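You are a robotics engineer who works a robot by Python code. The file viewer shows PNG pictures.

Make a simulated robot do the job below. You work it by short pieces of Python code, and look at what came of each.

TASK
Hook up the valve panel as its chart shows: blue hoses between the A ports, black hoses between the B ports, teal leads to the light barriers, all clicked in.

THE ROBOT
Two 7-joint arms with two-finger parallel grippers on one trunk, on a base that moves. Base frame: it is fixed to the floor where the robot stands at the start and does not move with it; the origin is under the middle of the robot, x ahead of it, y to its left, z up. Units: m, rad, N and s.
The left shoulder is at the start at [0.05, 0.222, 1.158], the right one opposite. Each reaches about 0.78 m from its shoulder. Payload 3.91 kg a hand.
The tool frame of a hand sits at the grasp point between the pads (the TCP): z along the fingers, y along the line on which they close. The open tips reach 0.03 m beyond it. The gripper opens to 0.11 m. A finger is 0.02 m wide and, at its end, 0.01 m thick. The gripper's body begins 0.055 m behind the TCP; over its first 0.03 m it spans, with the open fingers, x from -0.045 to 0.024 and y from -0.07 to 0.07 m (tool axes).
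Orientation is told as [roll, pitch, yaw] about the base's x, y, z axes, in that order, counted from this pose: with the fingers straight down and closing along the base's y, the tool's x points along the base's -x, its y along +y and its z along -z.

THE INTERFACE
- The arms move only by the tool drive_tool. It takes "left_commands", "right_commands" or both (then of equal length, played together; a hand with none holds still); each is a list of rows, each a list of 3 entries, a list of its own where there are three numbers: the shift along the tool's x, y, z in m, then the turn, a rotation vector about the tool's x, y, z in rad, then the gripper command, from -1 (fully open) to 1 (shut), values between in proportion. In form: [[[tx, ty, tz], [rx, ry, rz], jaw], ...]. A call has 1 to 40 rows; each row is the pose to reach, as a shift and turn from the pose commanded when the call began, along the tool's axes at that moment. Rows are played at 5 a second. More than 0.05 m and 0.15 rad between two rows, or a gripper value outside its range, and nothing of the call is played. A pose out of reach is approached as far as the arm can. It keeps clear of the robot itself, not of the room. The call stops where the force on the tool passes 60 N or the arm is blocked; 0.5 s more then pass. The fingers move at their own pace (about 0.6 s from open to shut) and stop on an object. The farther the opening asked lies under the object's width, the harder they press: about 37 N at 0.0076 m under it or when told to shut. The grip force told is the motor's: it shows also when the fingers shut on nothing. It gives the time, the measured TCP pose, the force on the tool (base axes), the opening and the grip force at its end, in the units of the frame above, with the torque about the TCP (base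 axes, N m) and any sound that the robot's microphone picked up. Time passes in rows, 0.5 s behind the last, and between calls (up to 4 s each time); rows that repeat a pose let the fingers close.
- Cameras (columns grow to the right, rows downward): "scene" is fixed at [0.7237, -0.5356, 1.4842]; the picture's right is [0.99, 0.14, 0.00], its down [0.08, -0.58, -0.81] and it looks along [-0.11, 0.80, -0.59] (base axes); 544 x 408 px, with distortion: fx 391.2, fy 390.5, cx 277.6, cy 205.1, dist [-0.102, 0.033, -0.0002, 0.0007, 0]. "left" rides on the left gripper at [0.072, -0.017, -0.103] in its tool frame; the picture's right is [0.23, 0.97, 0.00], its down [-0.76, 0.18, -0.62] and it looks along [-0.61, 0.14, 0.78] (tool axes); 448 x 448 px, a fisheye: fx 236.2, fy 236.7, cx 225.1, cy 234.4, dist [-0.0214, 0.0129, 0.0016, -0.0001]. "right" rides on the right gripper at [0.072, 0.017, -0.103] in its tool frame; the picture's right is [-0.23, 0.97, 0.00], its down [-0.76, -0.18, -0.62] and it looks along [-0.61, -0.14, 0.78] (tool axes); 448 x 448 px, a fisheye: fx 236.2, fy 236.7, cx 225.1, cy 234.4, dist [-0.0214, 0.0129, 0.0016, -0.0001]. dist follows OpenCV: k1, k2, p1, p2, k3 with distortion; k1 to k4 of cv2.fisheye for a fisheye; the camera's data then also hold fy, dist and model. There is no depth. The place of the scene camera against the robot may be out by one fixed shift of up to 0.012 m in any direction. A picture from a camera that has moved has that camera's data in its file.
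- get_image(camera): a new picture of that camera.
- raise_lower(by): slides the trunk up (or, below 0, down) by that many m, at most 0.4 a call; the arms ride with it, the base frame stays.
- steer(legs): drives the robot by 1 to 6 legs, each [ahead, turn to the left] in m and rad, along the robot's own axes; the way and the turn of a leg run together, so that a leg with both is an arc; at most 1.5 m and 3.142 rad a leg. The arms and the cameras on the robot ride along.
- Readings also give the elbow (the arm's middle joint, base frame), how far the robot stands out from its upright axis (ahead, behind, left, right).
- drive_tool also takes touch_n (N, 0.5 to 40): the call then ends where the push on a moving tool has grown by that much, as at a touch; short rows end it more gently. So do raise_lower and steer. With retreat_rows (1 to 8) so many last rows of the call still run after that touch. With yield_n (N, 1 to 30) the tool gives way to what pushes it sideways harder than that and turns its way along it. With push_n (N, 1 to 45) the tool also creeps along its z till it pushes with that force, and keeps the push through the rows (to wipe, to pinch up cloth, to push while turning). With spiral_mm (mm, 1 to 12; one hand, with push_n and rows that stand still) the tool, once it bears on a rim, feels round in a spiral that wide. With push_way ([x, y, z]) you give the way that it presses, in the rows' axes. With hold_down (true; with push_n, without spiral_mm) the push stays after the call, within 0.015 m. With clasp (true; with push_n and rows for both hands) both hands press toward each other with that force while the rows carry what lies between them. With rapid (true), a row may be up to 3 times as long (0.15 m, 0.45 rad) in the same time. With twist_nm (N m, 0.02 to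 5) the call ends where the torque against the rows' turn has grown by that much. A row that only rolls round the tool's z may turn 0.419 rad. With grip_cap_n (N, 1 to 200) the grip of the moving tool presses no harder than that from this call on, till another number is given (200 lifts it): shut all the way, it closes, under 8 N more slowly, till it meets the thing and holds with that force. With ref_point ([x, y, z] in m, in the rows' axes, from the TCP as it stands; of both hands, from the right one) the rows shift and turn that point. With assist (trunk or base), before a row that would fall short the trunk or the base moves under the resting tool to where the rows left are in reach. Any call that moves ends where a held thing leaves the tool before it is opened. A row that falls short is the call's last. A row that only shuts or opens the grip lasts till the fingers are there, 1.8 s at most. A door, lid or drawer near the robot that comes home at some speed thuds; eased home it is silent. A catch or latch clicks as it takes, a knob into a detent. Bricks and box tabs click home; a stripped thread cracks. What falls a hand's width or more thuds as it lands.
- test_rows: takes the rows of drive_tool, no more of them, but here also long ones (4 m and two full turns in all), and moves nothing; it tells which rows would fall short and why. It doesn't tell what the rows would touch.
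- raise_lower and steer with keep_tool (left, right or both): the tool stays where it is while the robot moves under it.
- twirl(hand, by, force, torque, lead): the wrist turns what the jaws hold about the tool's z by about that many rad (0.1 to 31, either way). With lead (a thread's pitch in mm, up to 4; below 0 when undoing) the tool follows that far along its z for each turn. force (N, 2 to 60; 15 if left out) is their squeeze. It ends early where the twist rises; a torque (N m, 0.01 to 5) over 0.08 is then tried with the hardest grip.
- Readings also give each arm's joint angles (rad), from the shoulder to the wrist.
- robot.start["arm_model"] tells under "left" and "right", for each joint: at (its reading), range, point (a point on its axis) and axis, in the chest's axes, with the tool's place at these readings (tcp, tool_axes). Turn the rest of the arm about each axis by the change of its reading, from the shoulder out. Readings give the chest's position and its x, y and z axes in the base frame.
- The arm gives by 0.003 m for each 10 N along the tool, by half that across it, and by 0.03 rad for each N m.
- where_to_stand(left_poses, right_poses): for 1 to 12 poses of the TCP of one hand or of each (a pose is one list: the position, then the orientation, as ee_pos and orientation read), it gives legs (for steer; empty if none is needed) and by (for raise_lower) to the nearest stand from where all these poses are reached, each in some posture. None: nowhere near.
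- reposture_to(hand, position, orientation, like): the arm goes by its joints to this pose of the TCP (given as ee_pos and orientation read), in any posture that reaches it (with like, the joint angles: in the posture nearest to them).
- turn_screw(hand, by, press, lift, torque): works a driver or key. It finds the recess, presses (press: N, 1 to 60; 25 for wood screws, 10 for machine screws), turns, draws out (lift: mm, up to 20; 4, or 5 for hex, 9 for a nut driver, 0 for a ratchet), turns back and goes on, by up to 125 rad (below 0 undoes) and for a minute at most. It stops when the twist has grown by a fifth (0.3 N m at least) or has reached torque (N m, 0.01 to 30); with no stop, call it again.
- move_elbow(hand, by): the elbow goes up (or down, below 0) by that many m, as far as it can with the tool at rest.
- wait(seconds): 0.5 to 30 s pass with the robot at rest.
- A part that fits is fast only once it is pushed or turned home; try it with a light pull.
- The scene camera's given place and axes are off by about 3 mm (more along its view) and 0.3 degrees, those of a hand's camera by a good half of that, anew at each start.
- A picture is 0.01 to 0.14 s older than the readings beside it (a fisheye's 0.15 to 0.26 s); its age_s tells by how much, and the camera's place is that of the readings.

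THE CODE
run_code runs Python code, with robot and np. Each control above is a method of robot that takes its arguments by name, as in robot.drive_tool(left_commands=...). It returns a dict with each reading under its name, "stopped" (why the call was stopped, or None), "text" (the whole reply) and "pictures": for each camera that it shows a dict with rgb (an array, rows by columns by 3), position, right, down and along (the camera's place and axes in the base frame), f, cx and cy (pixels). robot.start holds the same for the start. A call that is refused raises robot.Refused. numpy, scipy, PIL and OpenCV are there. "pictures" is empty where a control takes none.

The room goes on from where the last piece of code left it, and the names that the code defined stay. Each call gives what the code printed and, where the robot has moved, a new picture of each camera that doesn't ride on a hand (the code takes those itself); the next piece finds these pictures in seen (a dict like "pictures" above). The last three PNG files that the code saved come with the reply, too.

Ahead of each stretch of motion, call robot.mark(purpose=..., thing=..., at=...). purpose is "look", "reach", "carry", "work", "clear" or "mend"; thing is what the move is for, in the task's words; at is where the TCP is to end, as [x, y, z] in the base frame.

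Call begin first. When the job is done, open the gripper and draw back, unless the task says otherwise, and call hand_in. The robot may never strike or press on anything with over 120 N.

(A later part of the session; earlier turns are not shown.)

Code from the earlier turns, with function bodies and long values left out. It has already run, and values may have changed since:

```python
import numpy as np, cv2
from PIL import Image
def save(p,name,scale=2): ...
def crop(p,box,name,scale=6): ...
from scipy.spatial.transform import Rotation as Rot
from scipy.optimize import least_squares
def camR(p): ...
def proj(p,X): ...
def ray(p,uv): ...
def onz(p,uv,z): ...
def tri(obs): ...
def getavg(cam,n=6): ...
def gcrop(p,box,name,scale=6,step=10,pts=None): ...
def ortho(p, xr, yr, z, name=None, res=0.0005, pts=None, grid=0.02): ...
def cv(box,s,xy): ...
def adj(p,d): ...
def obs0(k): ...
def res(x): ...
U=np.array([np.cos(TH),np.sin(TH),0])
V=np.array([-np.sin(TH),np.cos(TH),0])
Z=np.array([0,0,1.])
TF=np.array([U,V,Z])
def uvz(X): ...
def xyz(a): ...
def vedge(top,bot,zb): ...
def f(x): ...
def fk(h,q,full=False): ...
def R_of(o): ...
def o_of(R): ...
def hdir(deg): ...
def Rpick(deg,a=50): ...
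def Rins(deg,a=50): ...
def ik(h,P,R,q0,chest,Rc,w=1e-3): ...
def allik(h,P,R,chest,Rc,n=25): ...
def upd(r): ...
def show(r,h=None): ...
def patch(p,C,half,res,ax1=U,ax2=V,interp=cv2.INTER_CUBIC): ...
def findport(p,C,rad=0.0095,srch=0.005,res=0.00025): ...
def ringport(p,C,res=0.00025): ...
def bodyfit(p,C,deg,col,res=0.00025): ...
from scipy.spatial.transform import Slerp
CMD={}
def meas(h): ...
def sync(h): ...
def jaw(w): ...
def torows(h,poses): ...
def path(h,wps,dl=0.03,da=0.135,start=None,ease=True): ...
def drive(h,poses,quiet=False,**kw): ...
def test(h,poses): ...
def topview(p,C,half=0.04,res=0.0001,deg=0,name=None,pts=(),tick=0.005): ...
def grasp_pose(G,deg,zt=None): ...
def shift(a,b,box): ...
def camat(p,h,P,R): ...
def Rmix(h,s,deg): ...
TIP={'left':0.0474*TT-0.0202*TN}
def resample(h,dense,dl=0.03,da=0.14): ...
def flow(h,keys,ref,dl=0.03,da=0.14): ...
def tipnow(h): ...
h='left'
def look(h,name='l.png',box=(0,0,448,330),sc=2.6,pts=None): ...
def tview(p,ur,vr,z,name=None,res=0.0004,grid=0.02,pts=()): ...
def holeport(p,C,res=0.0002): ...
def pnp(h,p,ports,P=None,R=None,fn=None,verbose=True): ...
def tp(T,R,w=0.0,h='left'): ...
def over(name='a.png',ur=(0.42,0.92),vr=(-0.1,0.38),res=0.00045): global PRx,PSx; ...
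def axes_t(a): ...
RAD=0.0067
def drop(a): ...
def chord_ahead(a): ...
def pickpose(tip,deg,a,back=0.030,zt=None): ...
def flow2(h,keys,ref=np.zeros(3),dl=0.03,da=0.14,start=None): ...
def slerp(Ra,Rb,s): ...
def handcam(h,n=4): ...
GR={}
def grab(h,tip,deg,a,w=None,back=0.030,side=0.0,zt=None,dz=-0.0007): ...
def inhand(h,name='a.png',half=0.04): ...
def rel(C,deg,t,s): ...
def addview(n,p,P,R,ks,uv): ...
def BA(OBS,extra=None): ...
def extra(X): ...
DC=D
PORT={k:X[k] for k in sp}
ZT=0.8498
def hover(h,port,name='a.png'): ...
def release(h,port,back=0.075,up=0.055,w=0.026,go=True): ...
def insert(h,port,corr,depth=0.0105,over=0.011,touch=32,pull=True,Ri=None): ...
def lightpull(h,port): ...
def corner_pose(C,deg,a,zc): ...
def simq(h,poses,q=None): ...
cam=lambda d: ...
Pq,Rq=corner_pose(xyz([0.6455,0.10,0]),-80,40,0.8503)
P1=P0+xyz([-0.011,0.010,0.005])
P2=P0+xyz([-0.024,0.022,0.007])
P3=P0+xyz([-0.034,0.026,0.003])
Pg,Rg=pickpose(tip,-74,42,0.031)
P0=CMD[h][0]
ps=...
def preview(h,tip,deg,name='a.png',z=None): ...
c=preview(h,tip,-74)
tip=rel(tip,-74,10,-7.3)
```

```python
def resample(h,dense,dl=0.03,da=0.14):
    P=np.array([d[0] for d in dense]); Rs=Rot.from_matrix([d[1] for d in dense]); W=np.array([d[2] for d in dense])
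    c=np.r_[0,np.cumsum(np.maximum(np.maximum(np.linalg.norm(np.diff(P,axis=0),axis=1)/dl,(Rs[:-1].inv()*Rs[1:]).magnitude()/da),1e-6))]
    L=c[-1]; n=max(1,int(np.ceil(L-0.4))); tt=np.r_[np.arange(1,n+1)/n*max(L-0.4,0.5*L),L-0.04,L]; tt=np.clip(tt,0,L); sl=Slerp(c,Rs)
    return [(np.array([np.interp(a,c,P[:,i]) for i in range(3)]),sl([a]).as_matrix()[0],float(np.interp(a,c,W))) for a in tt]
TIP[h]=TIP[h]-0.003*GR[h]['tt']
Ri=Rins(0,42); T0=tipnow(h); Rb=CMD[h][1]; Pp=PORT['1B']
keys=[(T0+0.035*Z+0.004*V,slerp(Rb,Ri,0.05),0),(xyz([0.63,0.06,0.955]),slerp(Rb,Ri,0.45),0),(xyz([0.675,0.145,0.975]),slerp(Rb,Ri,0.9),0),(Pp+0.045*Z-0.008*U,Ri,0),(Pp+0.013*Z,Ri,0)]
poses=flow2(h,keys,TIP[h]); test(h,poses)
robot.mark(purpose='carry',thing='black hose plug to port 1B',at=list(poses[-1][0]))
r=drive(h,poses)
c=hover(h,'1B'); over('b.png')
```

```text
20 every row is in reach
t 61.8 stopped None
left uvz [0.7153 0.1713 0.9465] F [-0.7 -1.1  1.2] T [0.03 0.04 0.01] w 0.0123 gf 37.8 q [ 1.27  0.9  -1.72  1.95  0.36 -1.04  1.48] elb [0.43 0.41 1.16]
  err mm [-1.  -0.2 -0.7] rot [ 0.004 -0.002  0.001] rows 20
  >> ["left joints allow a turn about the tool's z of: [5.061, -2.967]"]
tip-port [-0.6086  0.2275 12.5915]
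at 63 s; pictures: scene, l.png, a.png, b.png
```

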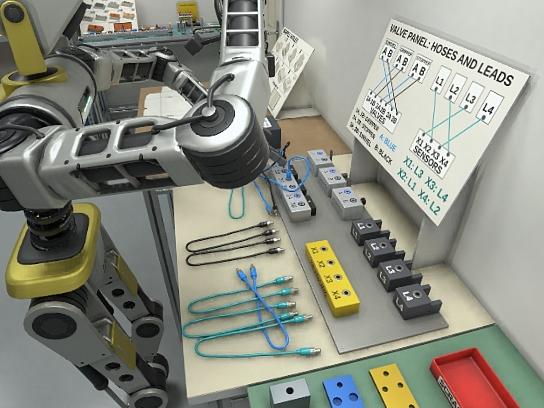

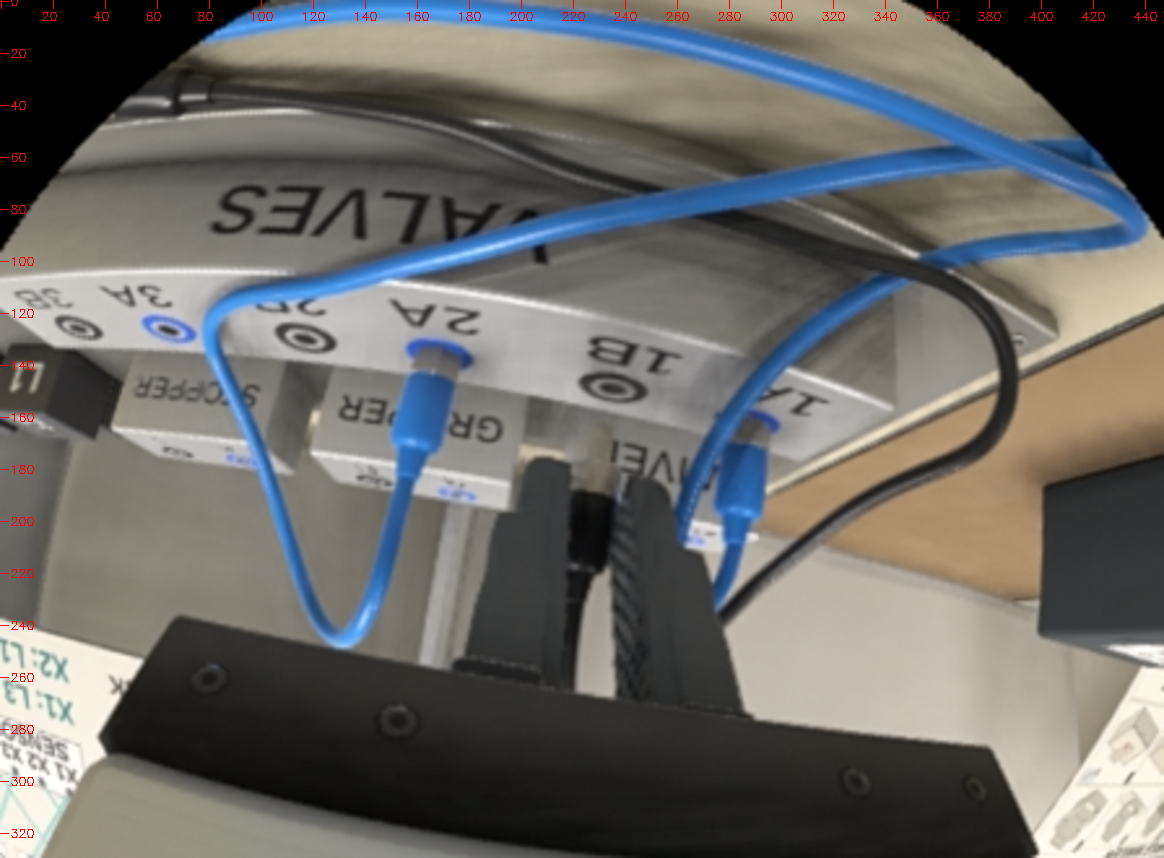

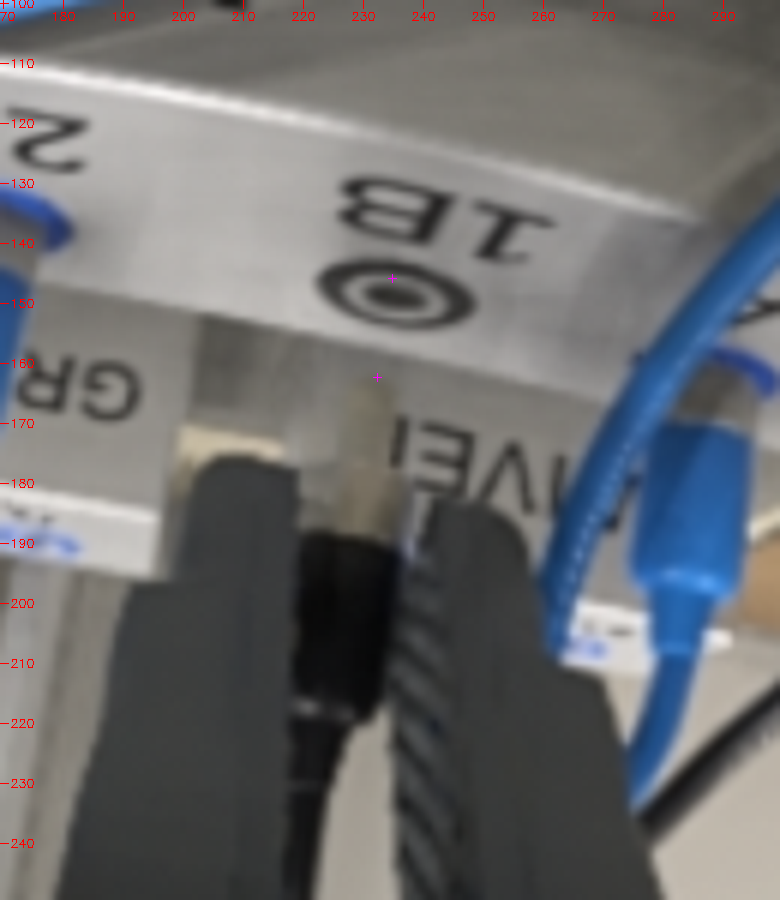

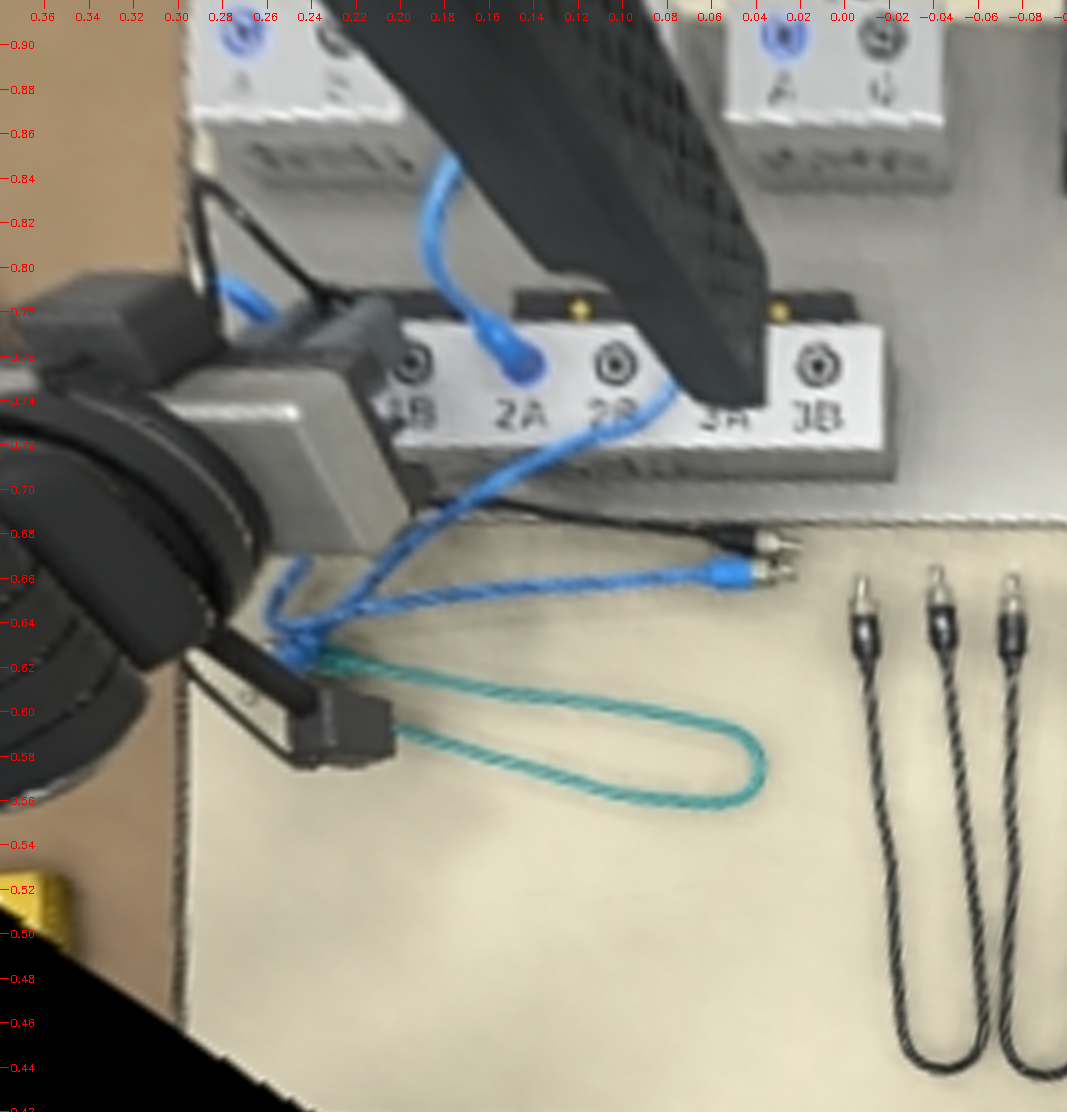

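```python
p=inhand(h,'a.png'); d,cc_,uv=pnp(h,p,['1B','2B','3A','3B'])
Pt=CMD[h][0]+d[:3]; Rt=Rot.from_rotvec(d[3:]).as_matrix()@CMD[h][1]; print(uvz(Pt+Rt@TIP[h]-Pp)*1000)
PSx=adj(getavg('scene',3),DC['scene']); gcrop(PSx,(265,135,315,195),'c.png',16,5,pts=[Pt+Rt@TIP[h],Pp])
```

```text
pnp mm [ 1.91 -0.15 -1.77] mrad [-1.5  0.  -0. ] res px [2.6  0.66 3.01 3.65]
[ 1.9058 -0.2094 11.2337]
at 63 s; pictures: a.png, c.png
```

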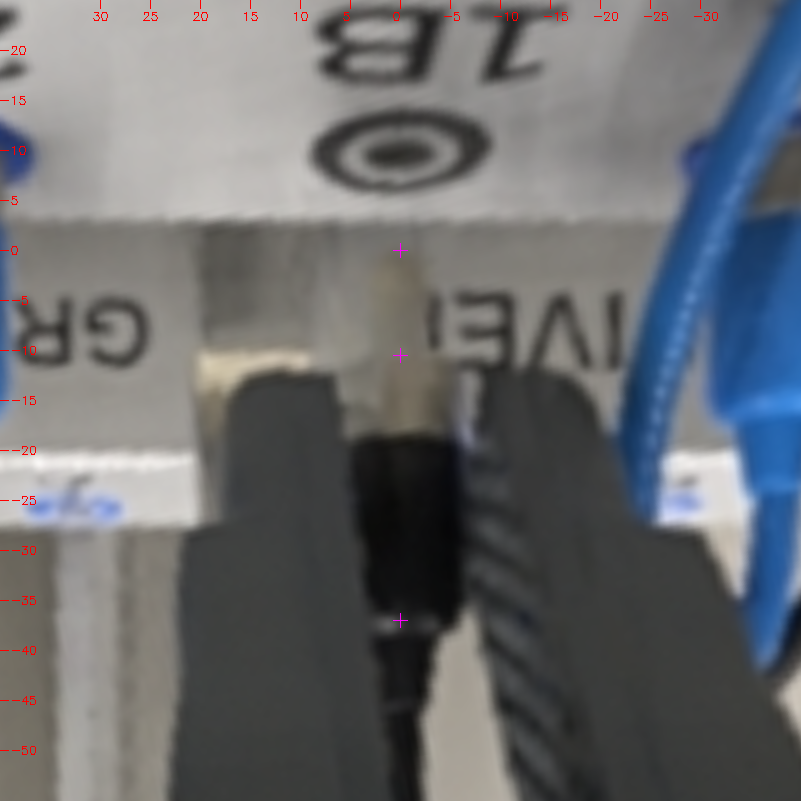

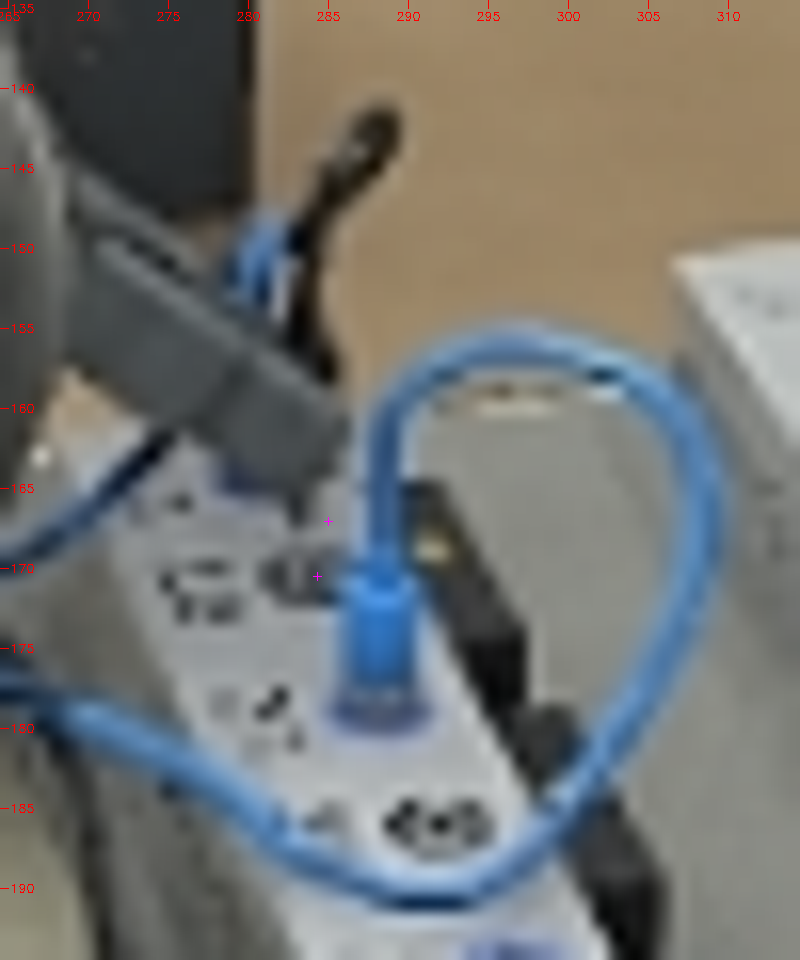

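```python
def tmplport(p,C,kind,res=0.0003,srch=0.007):
    k=int(0.0105/res); yy,xx=np.mgrid[-k:k+1,-k:k+1]; rr=np.hypot(xx,yy)*res
    if kind in '123WGS': T=np.where(rr<0.0035,0.1,np.where(rr<0.006,1,np.where(rr<0.009,0.25,1)))
    elif kind=='X': T=np.where(rr<0.0047,0.0,np.where(rr<0.008,0.75,1))
    else: T=np.where(rr<0.0047,0.0,np.where(rr<0.008,1,0.55))
    T=cv2.GaussianBlur(T.astype(np.float32),(0,0),0.0006/res); M=(rr<=0.0105).astype(np.float32)
    g=patch(p,C,k*res+srch,res)[...,0].astype(np.float32)
    S=np.nan_to_num(cv2.matchTemplate(g,T,cv2.TM_CCOEFF_NORMED,mask=M),nan=0,posinf=0,neginf=0); m=S.shape[0]//2
    i,j=np.unravel_index(S.argmax(),S.shape)
    if not(0<i<2*m and 0<j<2*m): return np.array(C),0
    di=.5*(S[i-1,j]-S[i+1,j])/(S[i-1,j]-2*S[i,j]+S[i+1,j]); dj=.5*(S[i,j-1]-S[i,j+1])/(S[i,j-1]-2*S[i,j]+S[i,j+1])
    return np.array(C)-(i+di-m)*res*U-(j+dj-m)*res*V,float(S.max())
FULL={'1A','2A'}
def pnp(h,p,P=None,R=None,thr=0.72,sp_=0.002,sr=0.004):
    if P is None: P=0.5*(CMD[h][0]+meas(h)[0]); R=slerp(CMD[h][1],meas(h)[1],0.5)
    cam=lambda d: adj(camat(p,h,P+d[:3],Rot.from_rotvec(d[3:]).as_matrix()@R),DC[h])
    q=cam(np.zeros(6)); ks=[];uv=[];sg=[]
    for k in PORT:
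        if k in FULL: continue
        x=proj(q,PORT[k])[0]
        if np.hypot(x[0]-225,x[1]-234)>235 or x[1]<8 or not 8<x[0]<440 or x[1]>255: continue
        Xk,s=tmplport(q,PORT[k],k[0])
        if s>thr: ks.append((k,round(s,2))); uv.append(proj(q,Xk)[0]); sg.append(0.15+1.5*(1-s))
    if not ks: print('no ports'); return P,R,q
    uv=np.array(uv); Xs=np.array([PORT[k] for k,_ in ks]); sg=np.array(sg)[:,None]
    s=least_squares(lambda d:np.r_[((proj(cam(d),Xs)-uv)/sg).ravel(),d[:3]/sp_,d[3:]/sr],np.zeros(6),loss='soft_l1',x_scale=0.001); d=s.x
    Pt=P+d[:3]; Rt=Rot.from_rotvec(d[3:]).as_matrix()@R
    print('pnp',ks,'vs cmd mm',(uvz(Pt-CMD[h][0])*1000).round(1),'mrad',(uvz(d[3:])*1000).round(1),'res',np.linalg.norm(proj(cam(d),Xs)-uv,axis=1).round(2),'sd',(np.sqrt(np.diag(TF@np.linalg.inv(s.jac.T@s.jac)[:3,:3]@TF.T))*1000).round(1))
    return Pt,Rt,cam(d)
Pt,Rt,cc_=pnp(h,p); print(uvz(Pt+Rt@TIP[h]-Pp)*1000)
gcrop(cc_,(0,100,300,220),'a.png',4,20,pts=list(PORT.values()))
```

```text
pnp [('1B', 0.85), ('2B', 0.89), ('3A', 0.82), ('3B', 0.82)] vs cmd mm [-1.4 -0.3 -2.7] mrad [ 0.9  0.3 -0.6] res [0.03 0.05 0.02 0.02] sd [0.6 0.3 0.3]
[-1.3756 -0.2241 10.2949]
at 63 s; pictures: a.png
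```

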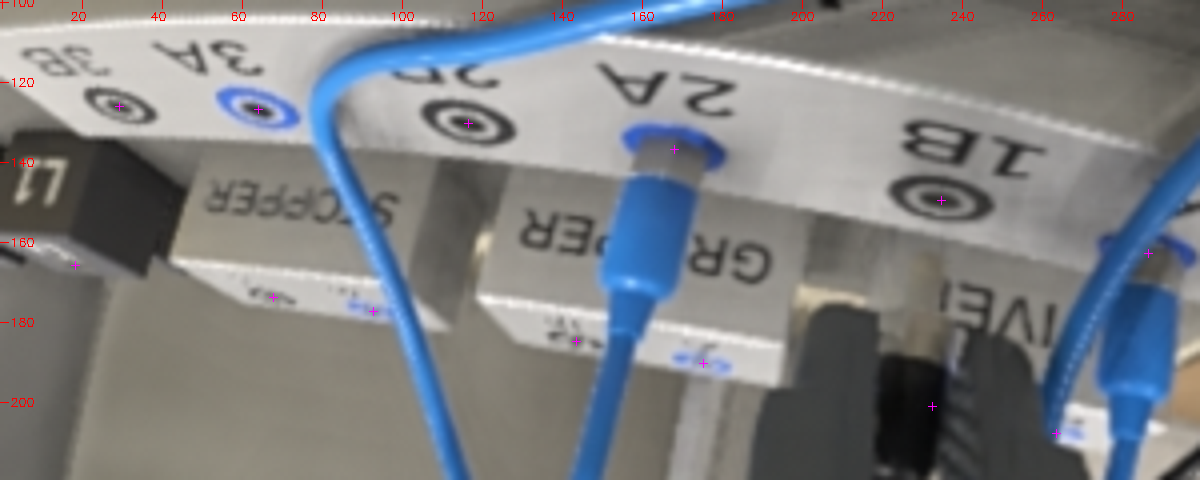

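```python
ok=insert(h,'1B',0.002*U+0.0002*V,touch=26,over=0.009); print(ok)
gcrop(getavg(h,4),(170,100,300,250),'a.png',6,10)
```

```text
t 65.0 stopped None
left uvz [0.7175 0.1714 0.9227] F [-6.2  1.  17.9] T [-0.01 -0.08  0.03] w 0.0123 gf 36.8 q [ 1.2   0.88 -1.72  1.89  0.27 -1.    1.52] elb [0.43 0.4  1.15]
  err mm [-0.7 -0.3  8. ] rot [ 0.004 -0.018  0.001] rows 11
  >> ["left joints allow a turn about the tool's z of: [5.061, -2.967]", 'heard: snap']
PRESS tip-port [  2.1   0.1 -11. ] snap True
t 66.0 stopped None
left uvz [0.7189 0.1713 0.9233] F [-0.6 -0.2 -4.9] T [0.02 0.11 0.03] w 0.0123 gf 37.2 q [ 1.21  0.88 -1.72  1.9   0.31 -1.01  1.49] elb [0.43 0.4  1.15]
  err mm [ 1.  -0.3 -4.4] rot [0.004 0.004 0.002] rows 4
  >> ["left joints allow a turn about the tool's z of: [5.061, -2.967]"]
PULL F -4.9 rise mm 0.6 tip-port [  2.5   0.  -10.9]
True
at 66 s; pictures: scene, a.png
```

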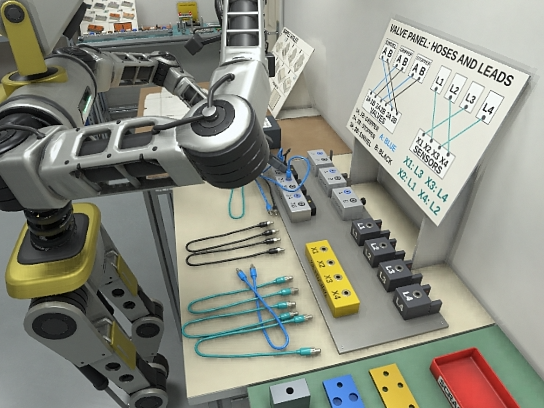

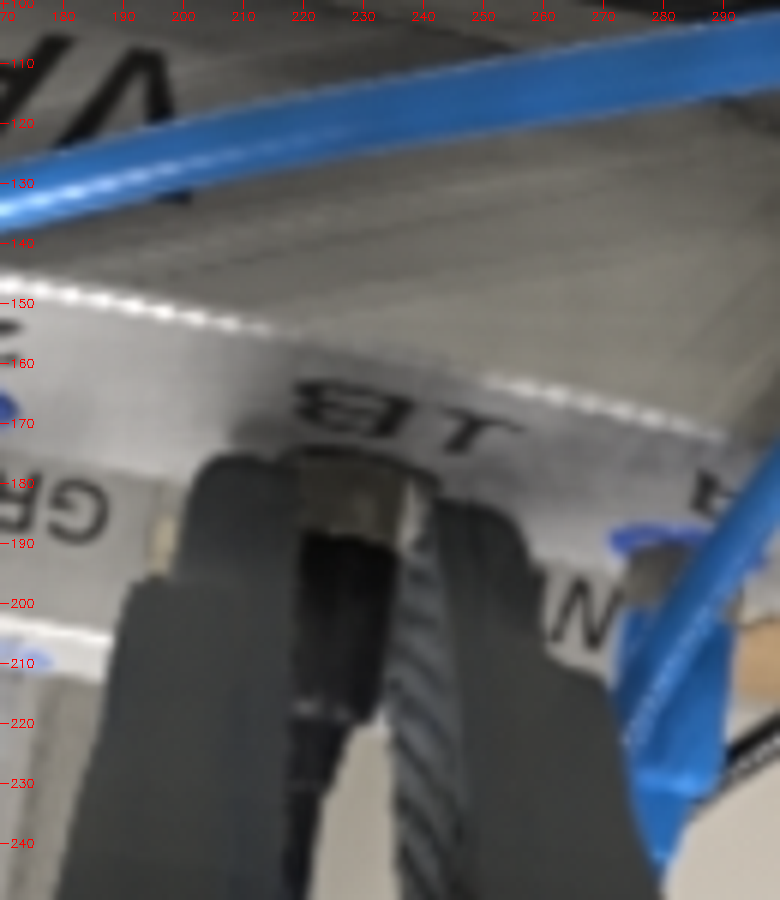

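```python
FULL.add('1B')
r=release(h,'1B',back=0.075,up=0.075,w=0.021)
over(); c=handcam(h,6); gcrop(c,(0,0,448,330),'l.png',2.6,20); gcrop(PSx,(220,120,340,240),'b.png',8)
```

```text
t 68.1 stopped None
left uvz [0.6432 0.1738 0.9972] F [ 0.3 -0.3 -0.3] T [-0.02  0.01  0.02] w 0.0213 gf 0.1 q [ 1.31  1.06 -1.68  2.3   0.4  -1.24  1.49] elb [0.4  0.44 1.17]
  err mm [ 0.4  2.3 -0.9] rot [ 0.001 -0.001  0.001] rows 8
  >> ["left joints allow a turn about the tool's z of: [5.061, -2.967]"]
at 68 s; pictures: scene, a.png, l.png, b.png
```

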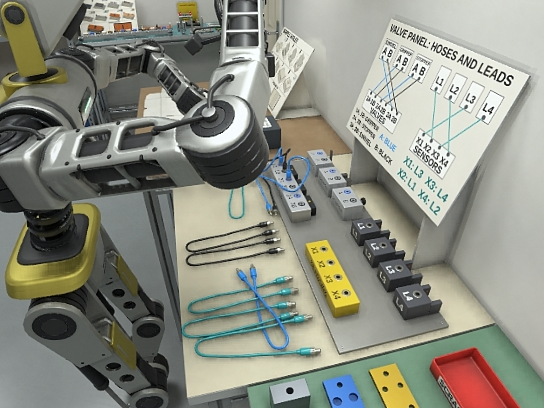

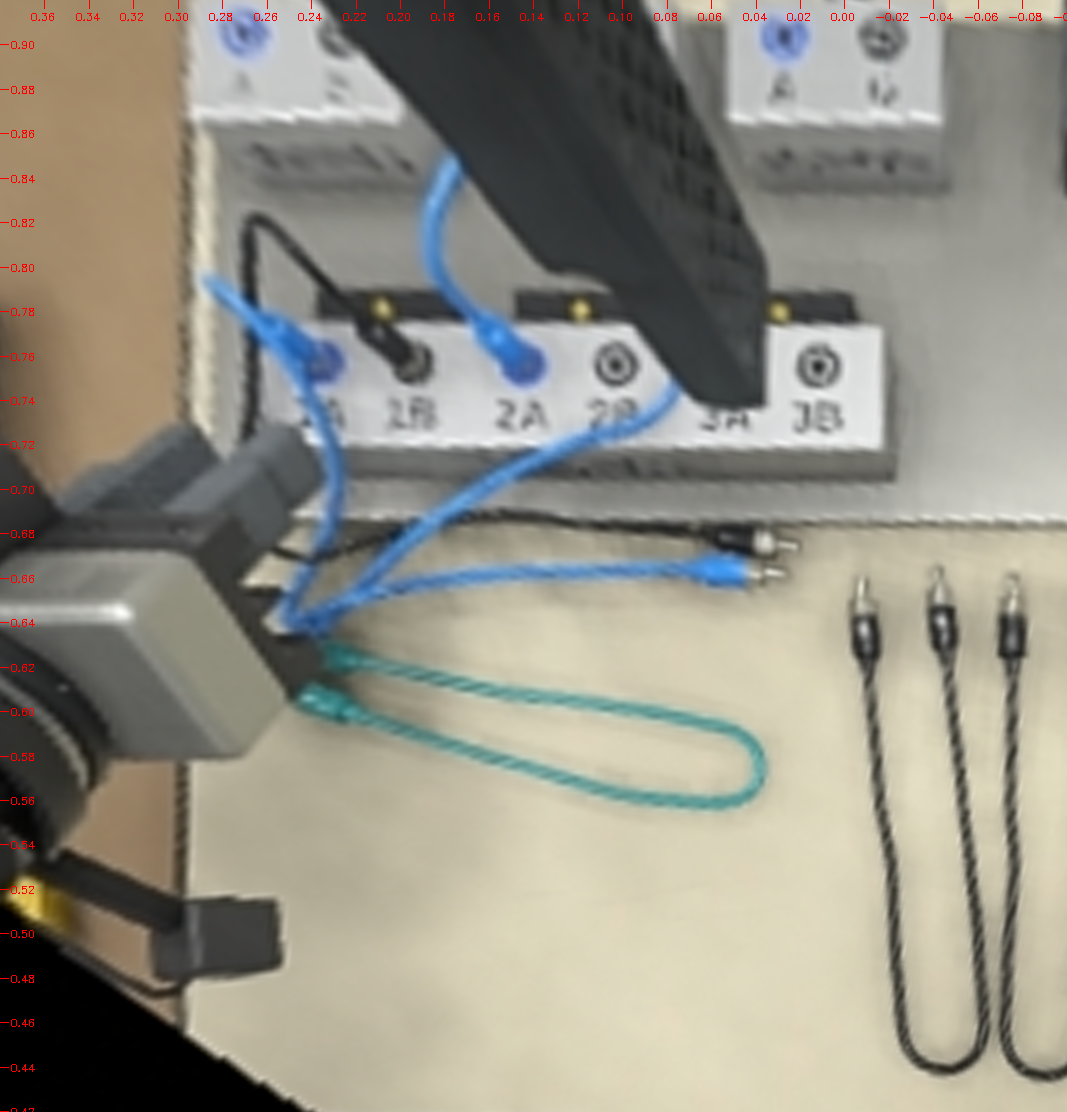

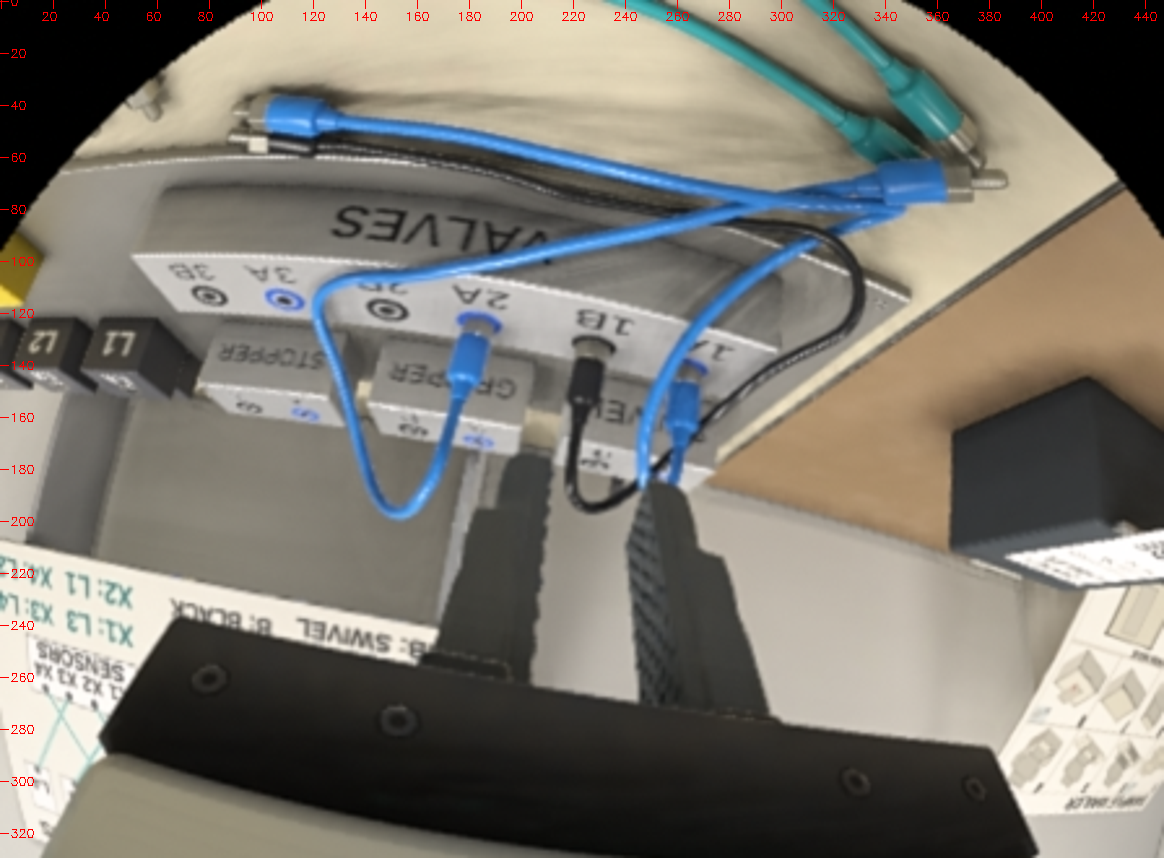

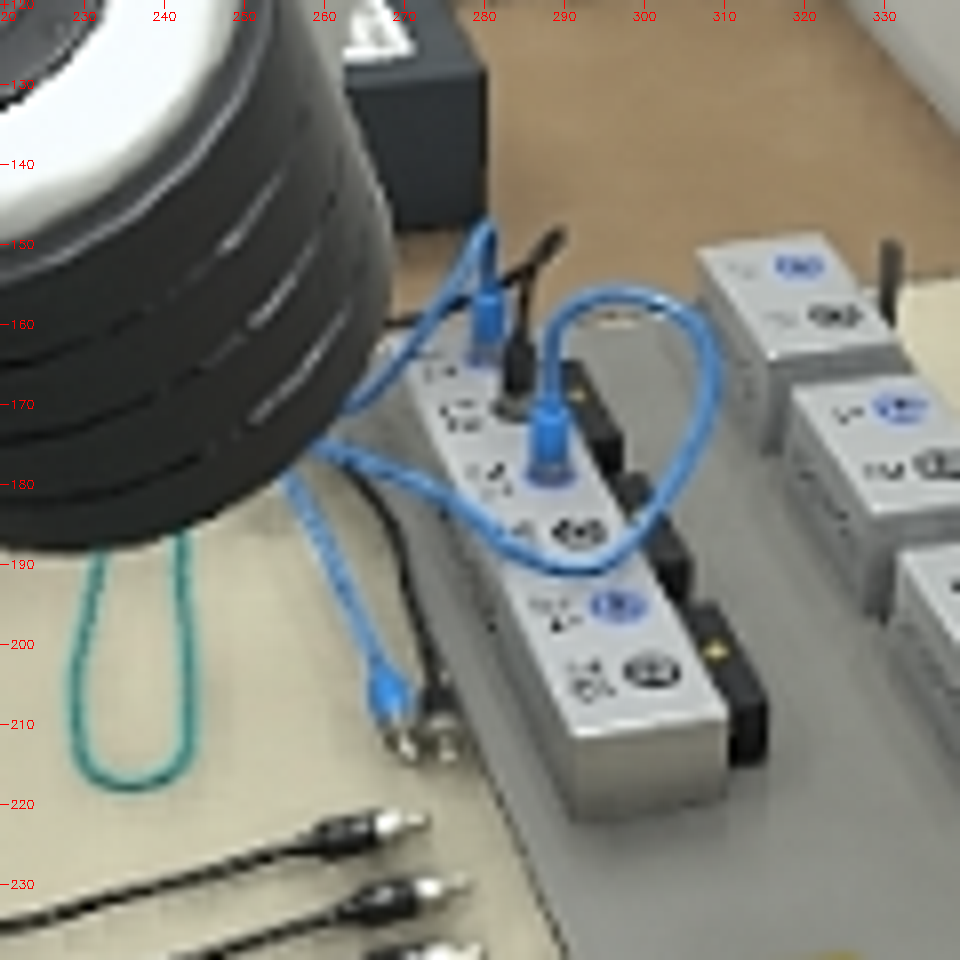

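```python
c=handcam(h,12); gcrop(c,(210,130,310,210),'a.png',11,10); gcrop(c,(250,40,400,130),'b.png',7.5,10)
PRx=adj(getavg('right',12),DC['right']); gcrop(PRx,(350,95,420,190),'c.png',11,10)
```

```text
at 68 s; pictures: a.png, b.png, c.png
```

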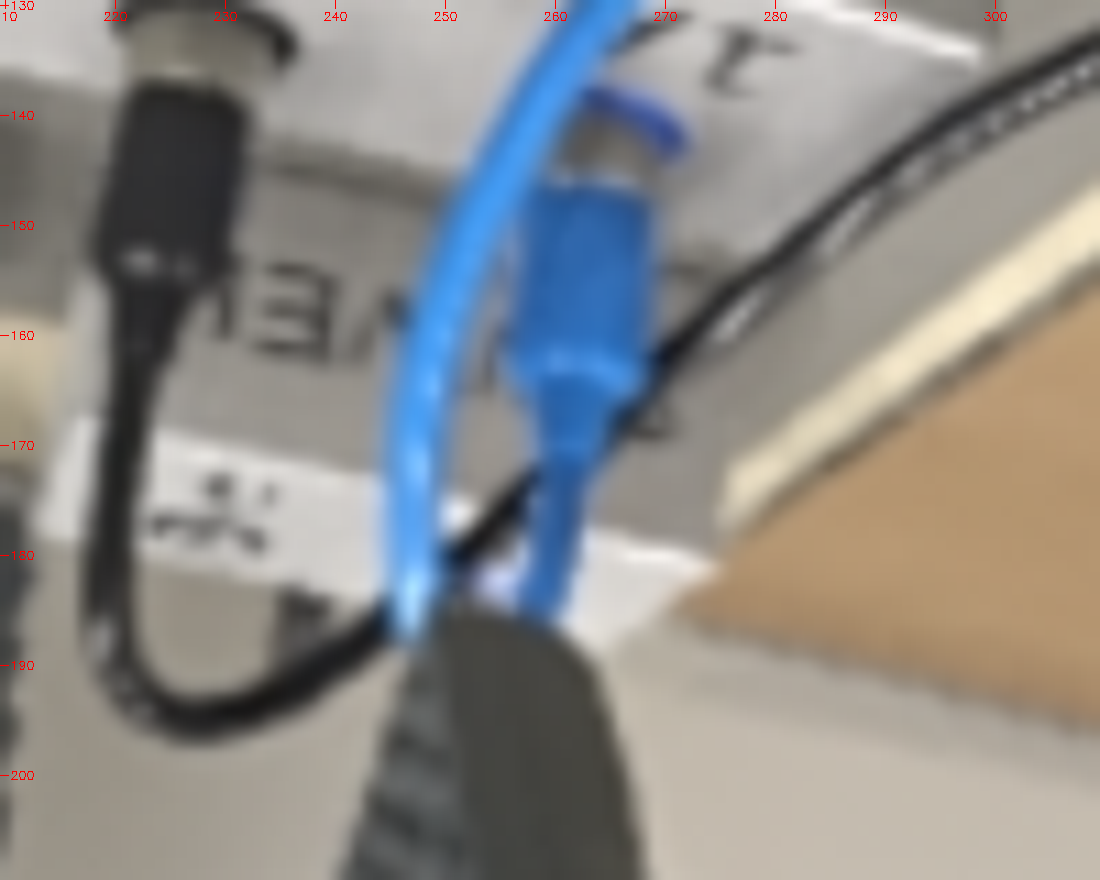

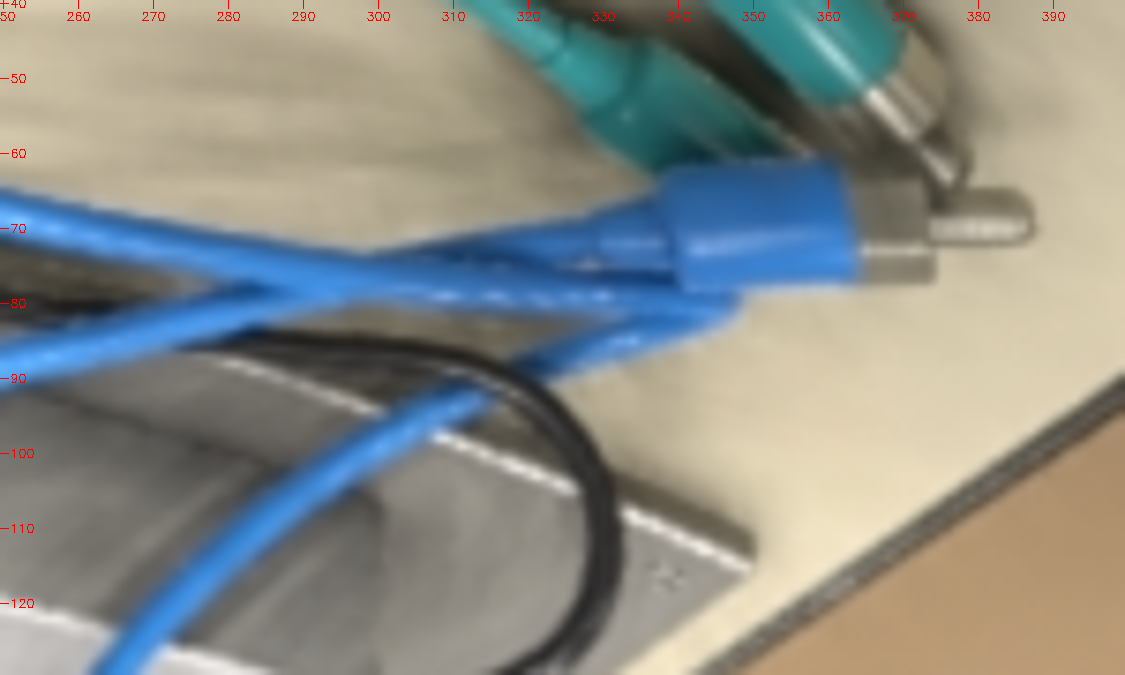

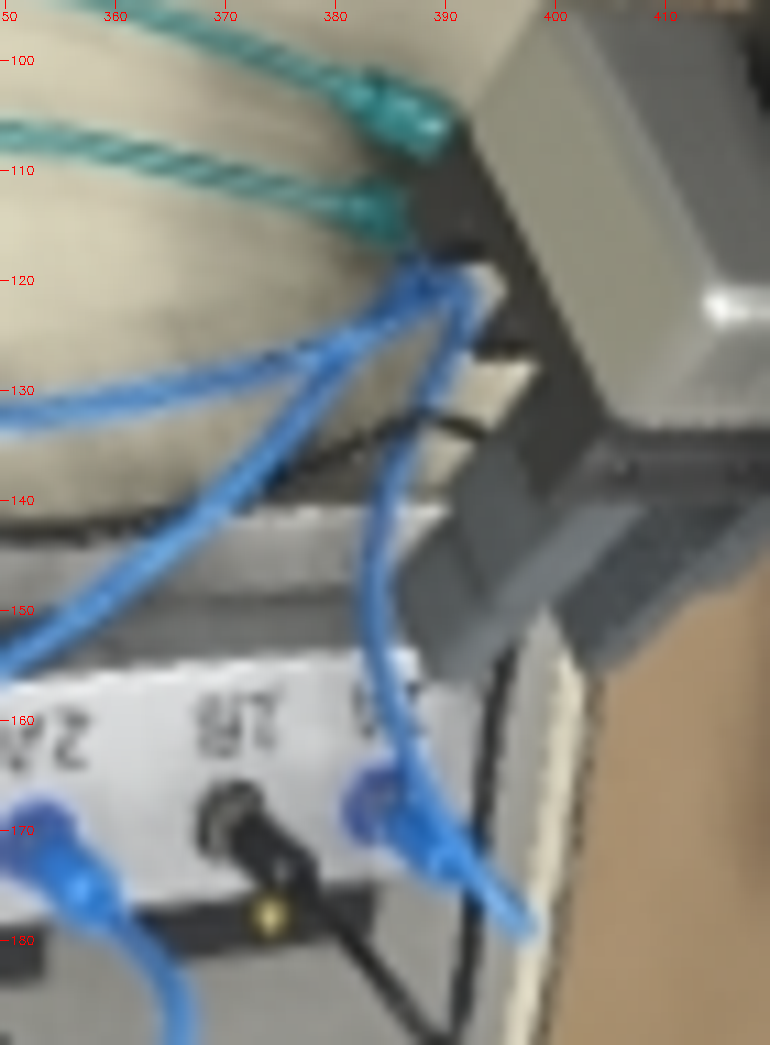

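```python
def curve3d(pa,ptsa,pb,polyb,zr=(0.85,1.0)):
    polyb=np.array(polyb,float); dense=np.vstack([np.linspace(a,b,40) for a,b in zip(polyb[:-1],polyb[1:])]); out=[]
    for uv in ptsa:
        d=ray(pa,uv); Xs=pa['position']+np.linspace(0.05,0.5,900)[:,None]*d; Xs=Xs[(Xs[:,2]>zr[0])&(Xs[:,2]<zr[1])]
        q=proj(pb,Xs); D=np.linalg.norm(q[:,None]-dense[None],axis=2).min(1); i=D.argmin(); out.append(Xs[i]); print(uv,uvz(Xs[i]),q[i].round(1),round(D[i],2))
    return np.array(out)
Pt,Rt,cL=pnp(h,c)
K=curve3d(cL,[(250,180),(270,162),(280,153),(290,145),(300,138),(310,132),(320,126),(328,117),(330,106),(325,96),(316,89),(300,85.5)],PRx,[(390.5,188),(392.8,172),(395,155),(396.5,143),(393.5,134),(388,131.5),(382,134),(375,137.5)])
gcrop(PSx,(250,135,300,185),'a.png',16,5,pts=K)
```

```text
pnp [('2B', 0.89), ('3A', 0.82), ('3B', 0.83)] vs cmd mm [ 0.2  1.3 -2.9] mrad [0.5 0.6 0.6] res [0.09 0.01 0.13] sd [1.4 0.8 1. ]
(250, 180) [0.7701 0.2087 0.9285] [390.6 188. ] 0.06
(270, 162) [0.7409 0.2206 0.9135] [392.7 172.4] 0.02
(280, 153) [0.7235 0.2246 0.9087] [393.8 164.2] 0.03
(290, 145) [0.719  0.2326 0.899 ] [394.3 160.2] 0.02
(300, 138) [0.7371 0.251  0.8758] [394.  162.9] 0.05
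(310, 132) [0.7563 0.2729 0.8501] [394.1 165.1] 0.38
(320, 126) [0.7352 0.2756 0.8507] [395.9 157.4] 1.17
(328, 117) [0.7139 0.274  0.85  ] [396.  149.2] 0.28
(330, 106) [0.6786 0.2549 0.8651] [394.7 137.7] 0.06
(325, 96) [0.6663 0.2423 0.867 ] [391.3 133. ] 0.06
(316, 89) [0.6631 0.2316 0.8662] [387.5 131.7] 0.02
(300, 85.5) [0.6679 0.2184 0.8647] [382.6 133.8] 0.06
at 68 s; pictures: a.png
```

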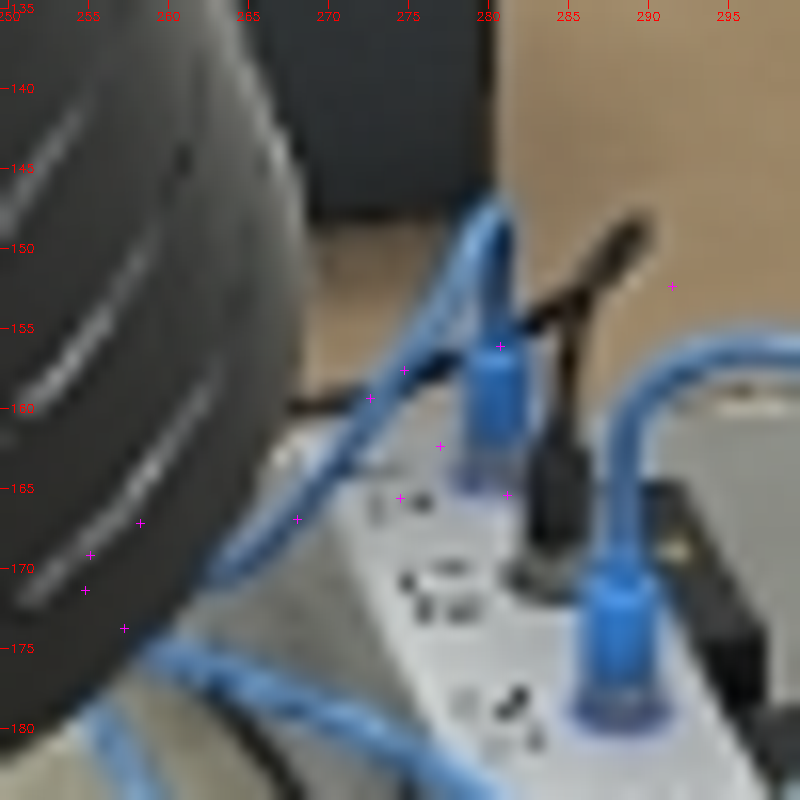

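```python
K2=curve3d(cL,[(219,178),(219.5,188),(222,193),(228,195),(235,192.5),(243,186),(250,180),(257,174),(270,162),(280,153),(290,145),(300,138)],PSx,[(285,160),(285.5,153),(287.5,149.5),(289.5,148),(289,150.5),(286,153),(282,155),(277,157.2),(271,159.3),(267.5,160)],zr=(0.89,1.0))
gcrop(PRx,(360,150,410,205),'a.png',14,5,pts=K2)
```

```text
(219, 178) [0.7327 0.1711 0.9455] [282.5 154.7] 0.04
(219.5, 188) [0.7443 0.1743 0.9519] [286.2 151.7] 0.03
(222, 193) [0.7537 0.1785 0.9541] [289.1 150. ] 0.03
(228, 195) [0.7542 0.185  0.9548] [288.6 148.7] 0.03
(235, 192.5) [0.7553 0.1919 0.9504] [288.3 148.9] 0.04
(243, 186) [0.7595 0.1999 0.9404] [288.9 150.6] 0.01
(250, 180) [0.7561 0.2057 0.9331] [287.2 152. ] 0.04
(257, 174) [0.7518 0.2113 0.9261] [285.3 153.4] 0.05
(270, 162) [0.7373 0.2196 0.9151] [279.7 156. ] 0.06
(280, 153) [0.7257 0.2253 0.9076] [275.4 157.8] 0.03
(290, 145) [0.7148 0.231  0.9013] [271.5 159.2] 0.01
(300, 138) [0.7037 0.2363 0.8967] [267.5 160.1] 0.13
at 68 s; pictures: a.png
```

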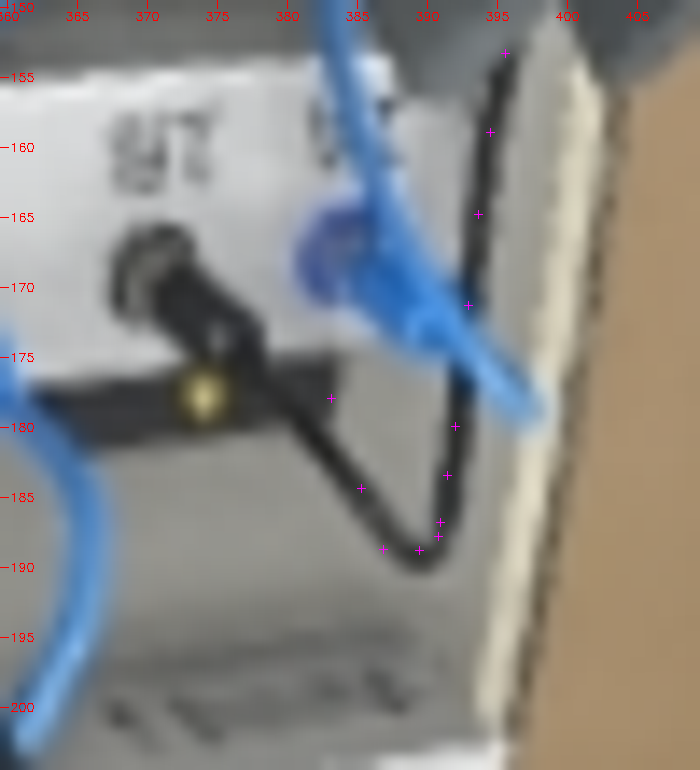

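```python
Kb=curve3d(cL,[(135,47),(160,49),(185,53),(210,59.5),(235,65)],PRx,[(305,137.5),(315,136.5),(330,135),(345,132.7),(360,130.5),(372,127.5)],zr=(0.85,0.9))
gcrop(PRx,(285,115,395,155),'a.png',10,5,pts=Kb)
Pq,Rq=corner_pose(xyz([0.657,0.105,0]),-72,40,0.853)
Rb=CMD[h][1]; Pm=xyz([0.63,0.14,0.99])
poses=flow2(h,[(Pm,slerp(Rb,Rq,0.6),0.02),(Pq+0.045*Z,Rq,0.02),(Pq,Rq,0.02),(Pq-0.035*U,Rq,0.02),(xyz([0.625,0.07,0.877]),Rpick(-72,50),0.02)]); test(h,poses); simq(h,poses)
```

```text
(135, 47) [0.6621 0.0757 0.8633] [325.7 135.4] 0.08
(160, 49) [0.6607 0.0986 0.8654] [336. 134.] 0.11
(185, 53) [0.6583 0.1205 0.8696] [346.2 132.6] 0.07
(210, 59.5) [0.6545 0.1413 0.8764] [356.2 131.1] 0.1
(235, 65) [0.6504 0.1603 0.8809] [364.9 129.3] 0.04
23 every row is in reach
0 [ 1.32  1.05 -1.64  2.29  0.5  -1.27  1.56] 0.0 [0.4  0.43 1.18]
4 [ 1.31  1.   -1.5   2.2   0.86 -1.3   1.86] 0.0 [0.42 0.42 1.17]
8 [ 1.26  1.   -1.4   2.1   1.16 -1.23  2.13] 0.0 [0.41 0.43 1.17]
12 [ 1.15  1.   -1.33  1.96  1.4  -1.07  2.35] 0.0 [0.41 0.42 1.15]
16 [ 0.97  0.96 -1.29  1.76  1.61 -0.83  2.47] 0.0 [0.4  0.42 1.12]
20 [ 0.79  0.94 -1.3   1.79  1.6  -0.58  2.39] 0.0 [0.38 0.41 1.09]
22 [ 0.78  0.9  -1.3   1.77  1.62 -0.56  2.37] 0.0 [0.39 0.41 1.08]
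at 68 s; pictures: scene, a.png
```

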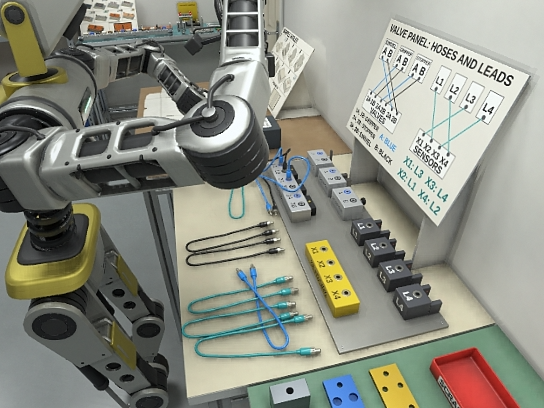

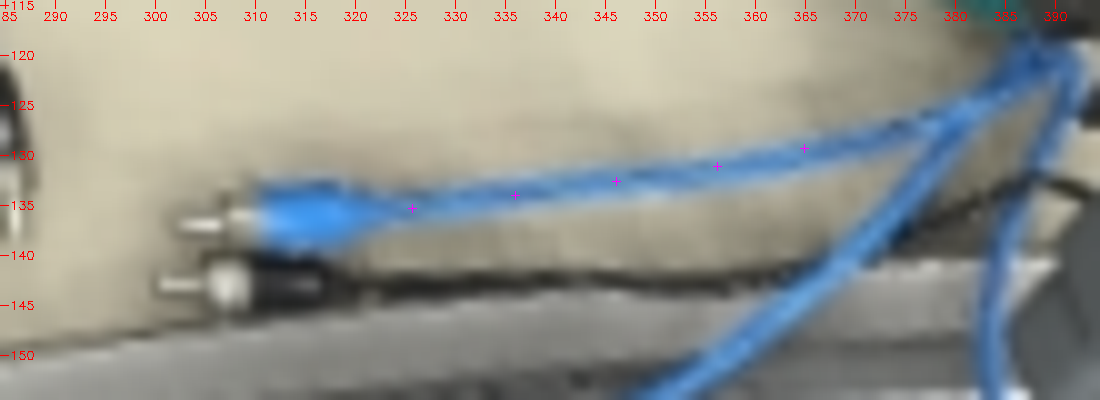

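```python
Pq,Rq=corner_pose(xyz([0.658,0.097,0]),-76,40,0.8555)
robot.mark(purpose='mend',thing='blue hose plug wedged against the black one',at=list(Pq-0.032*U))
r=drive(h,flow2(h,[(Pm,slerp(Rb,Rq,0.65),0.018),(Pq+0.045*Z,Rq,0.018),(Pq+0.022*Z,Rq,0.018)]))
c=handcam(h,4); tview(c,(0.58,0.72),(-0.02,0.16),0.862,'a.png',res=0.0002,grid=0.01,pts=[xyz([0.658,0.097,0.86])])
```

```text
t 72.3 stopped None
left uvz [0.6556 0.1074 0.9049] F [-0.4 -0.4 -0.3] T [ 0.01  0.01 -0.01] w 0.0179 gf 0.0 q [ 0.99  0.91 -1.35  1.69  1.67 -0.82  2.36] elb [0.41 0.41 1.11]
  err mm [ 0.4 -0.8 -2. ] rot [ 0.004 -0.    -0.003] rows 19
  >> ["left joints allow a turn about the tool's z of: [5.236, -0.698]"]
at 72 s; pictures: scene, a.png
```

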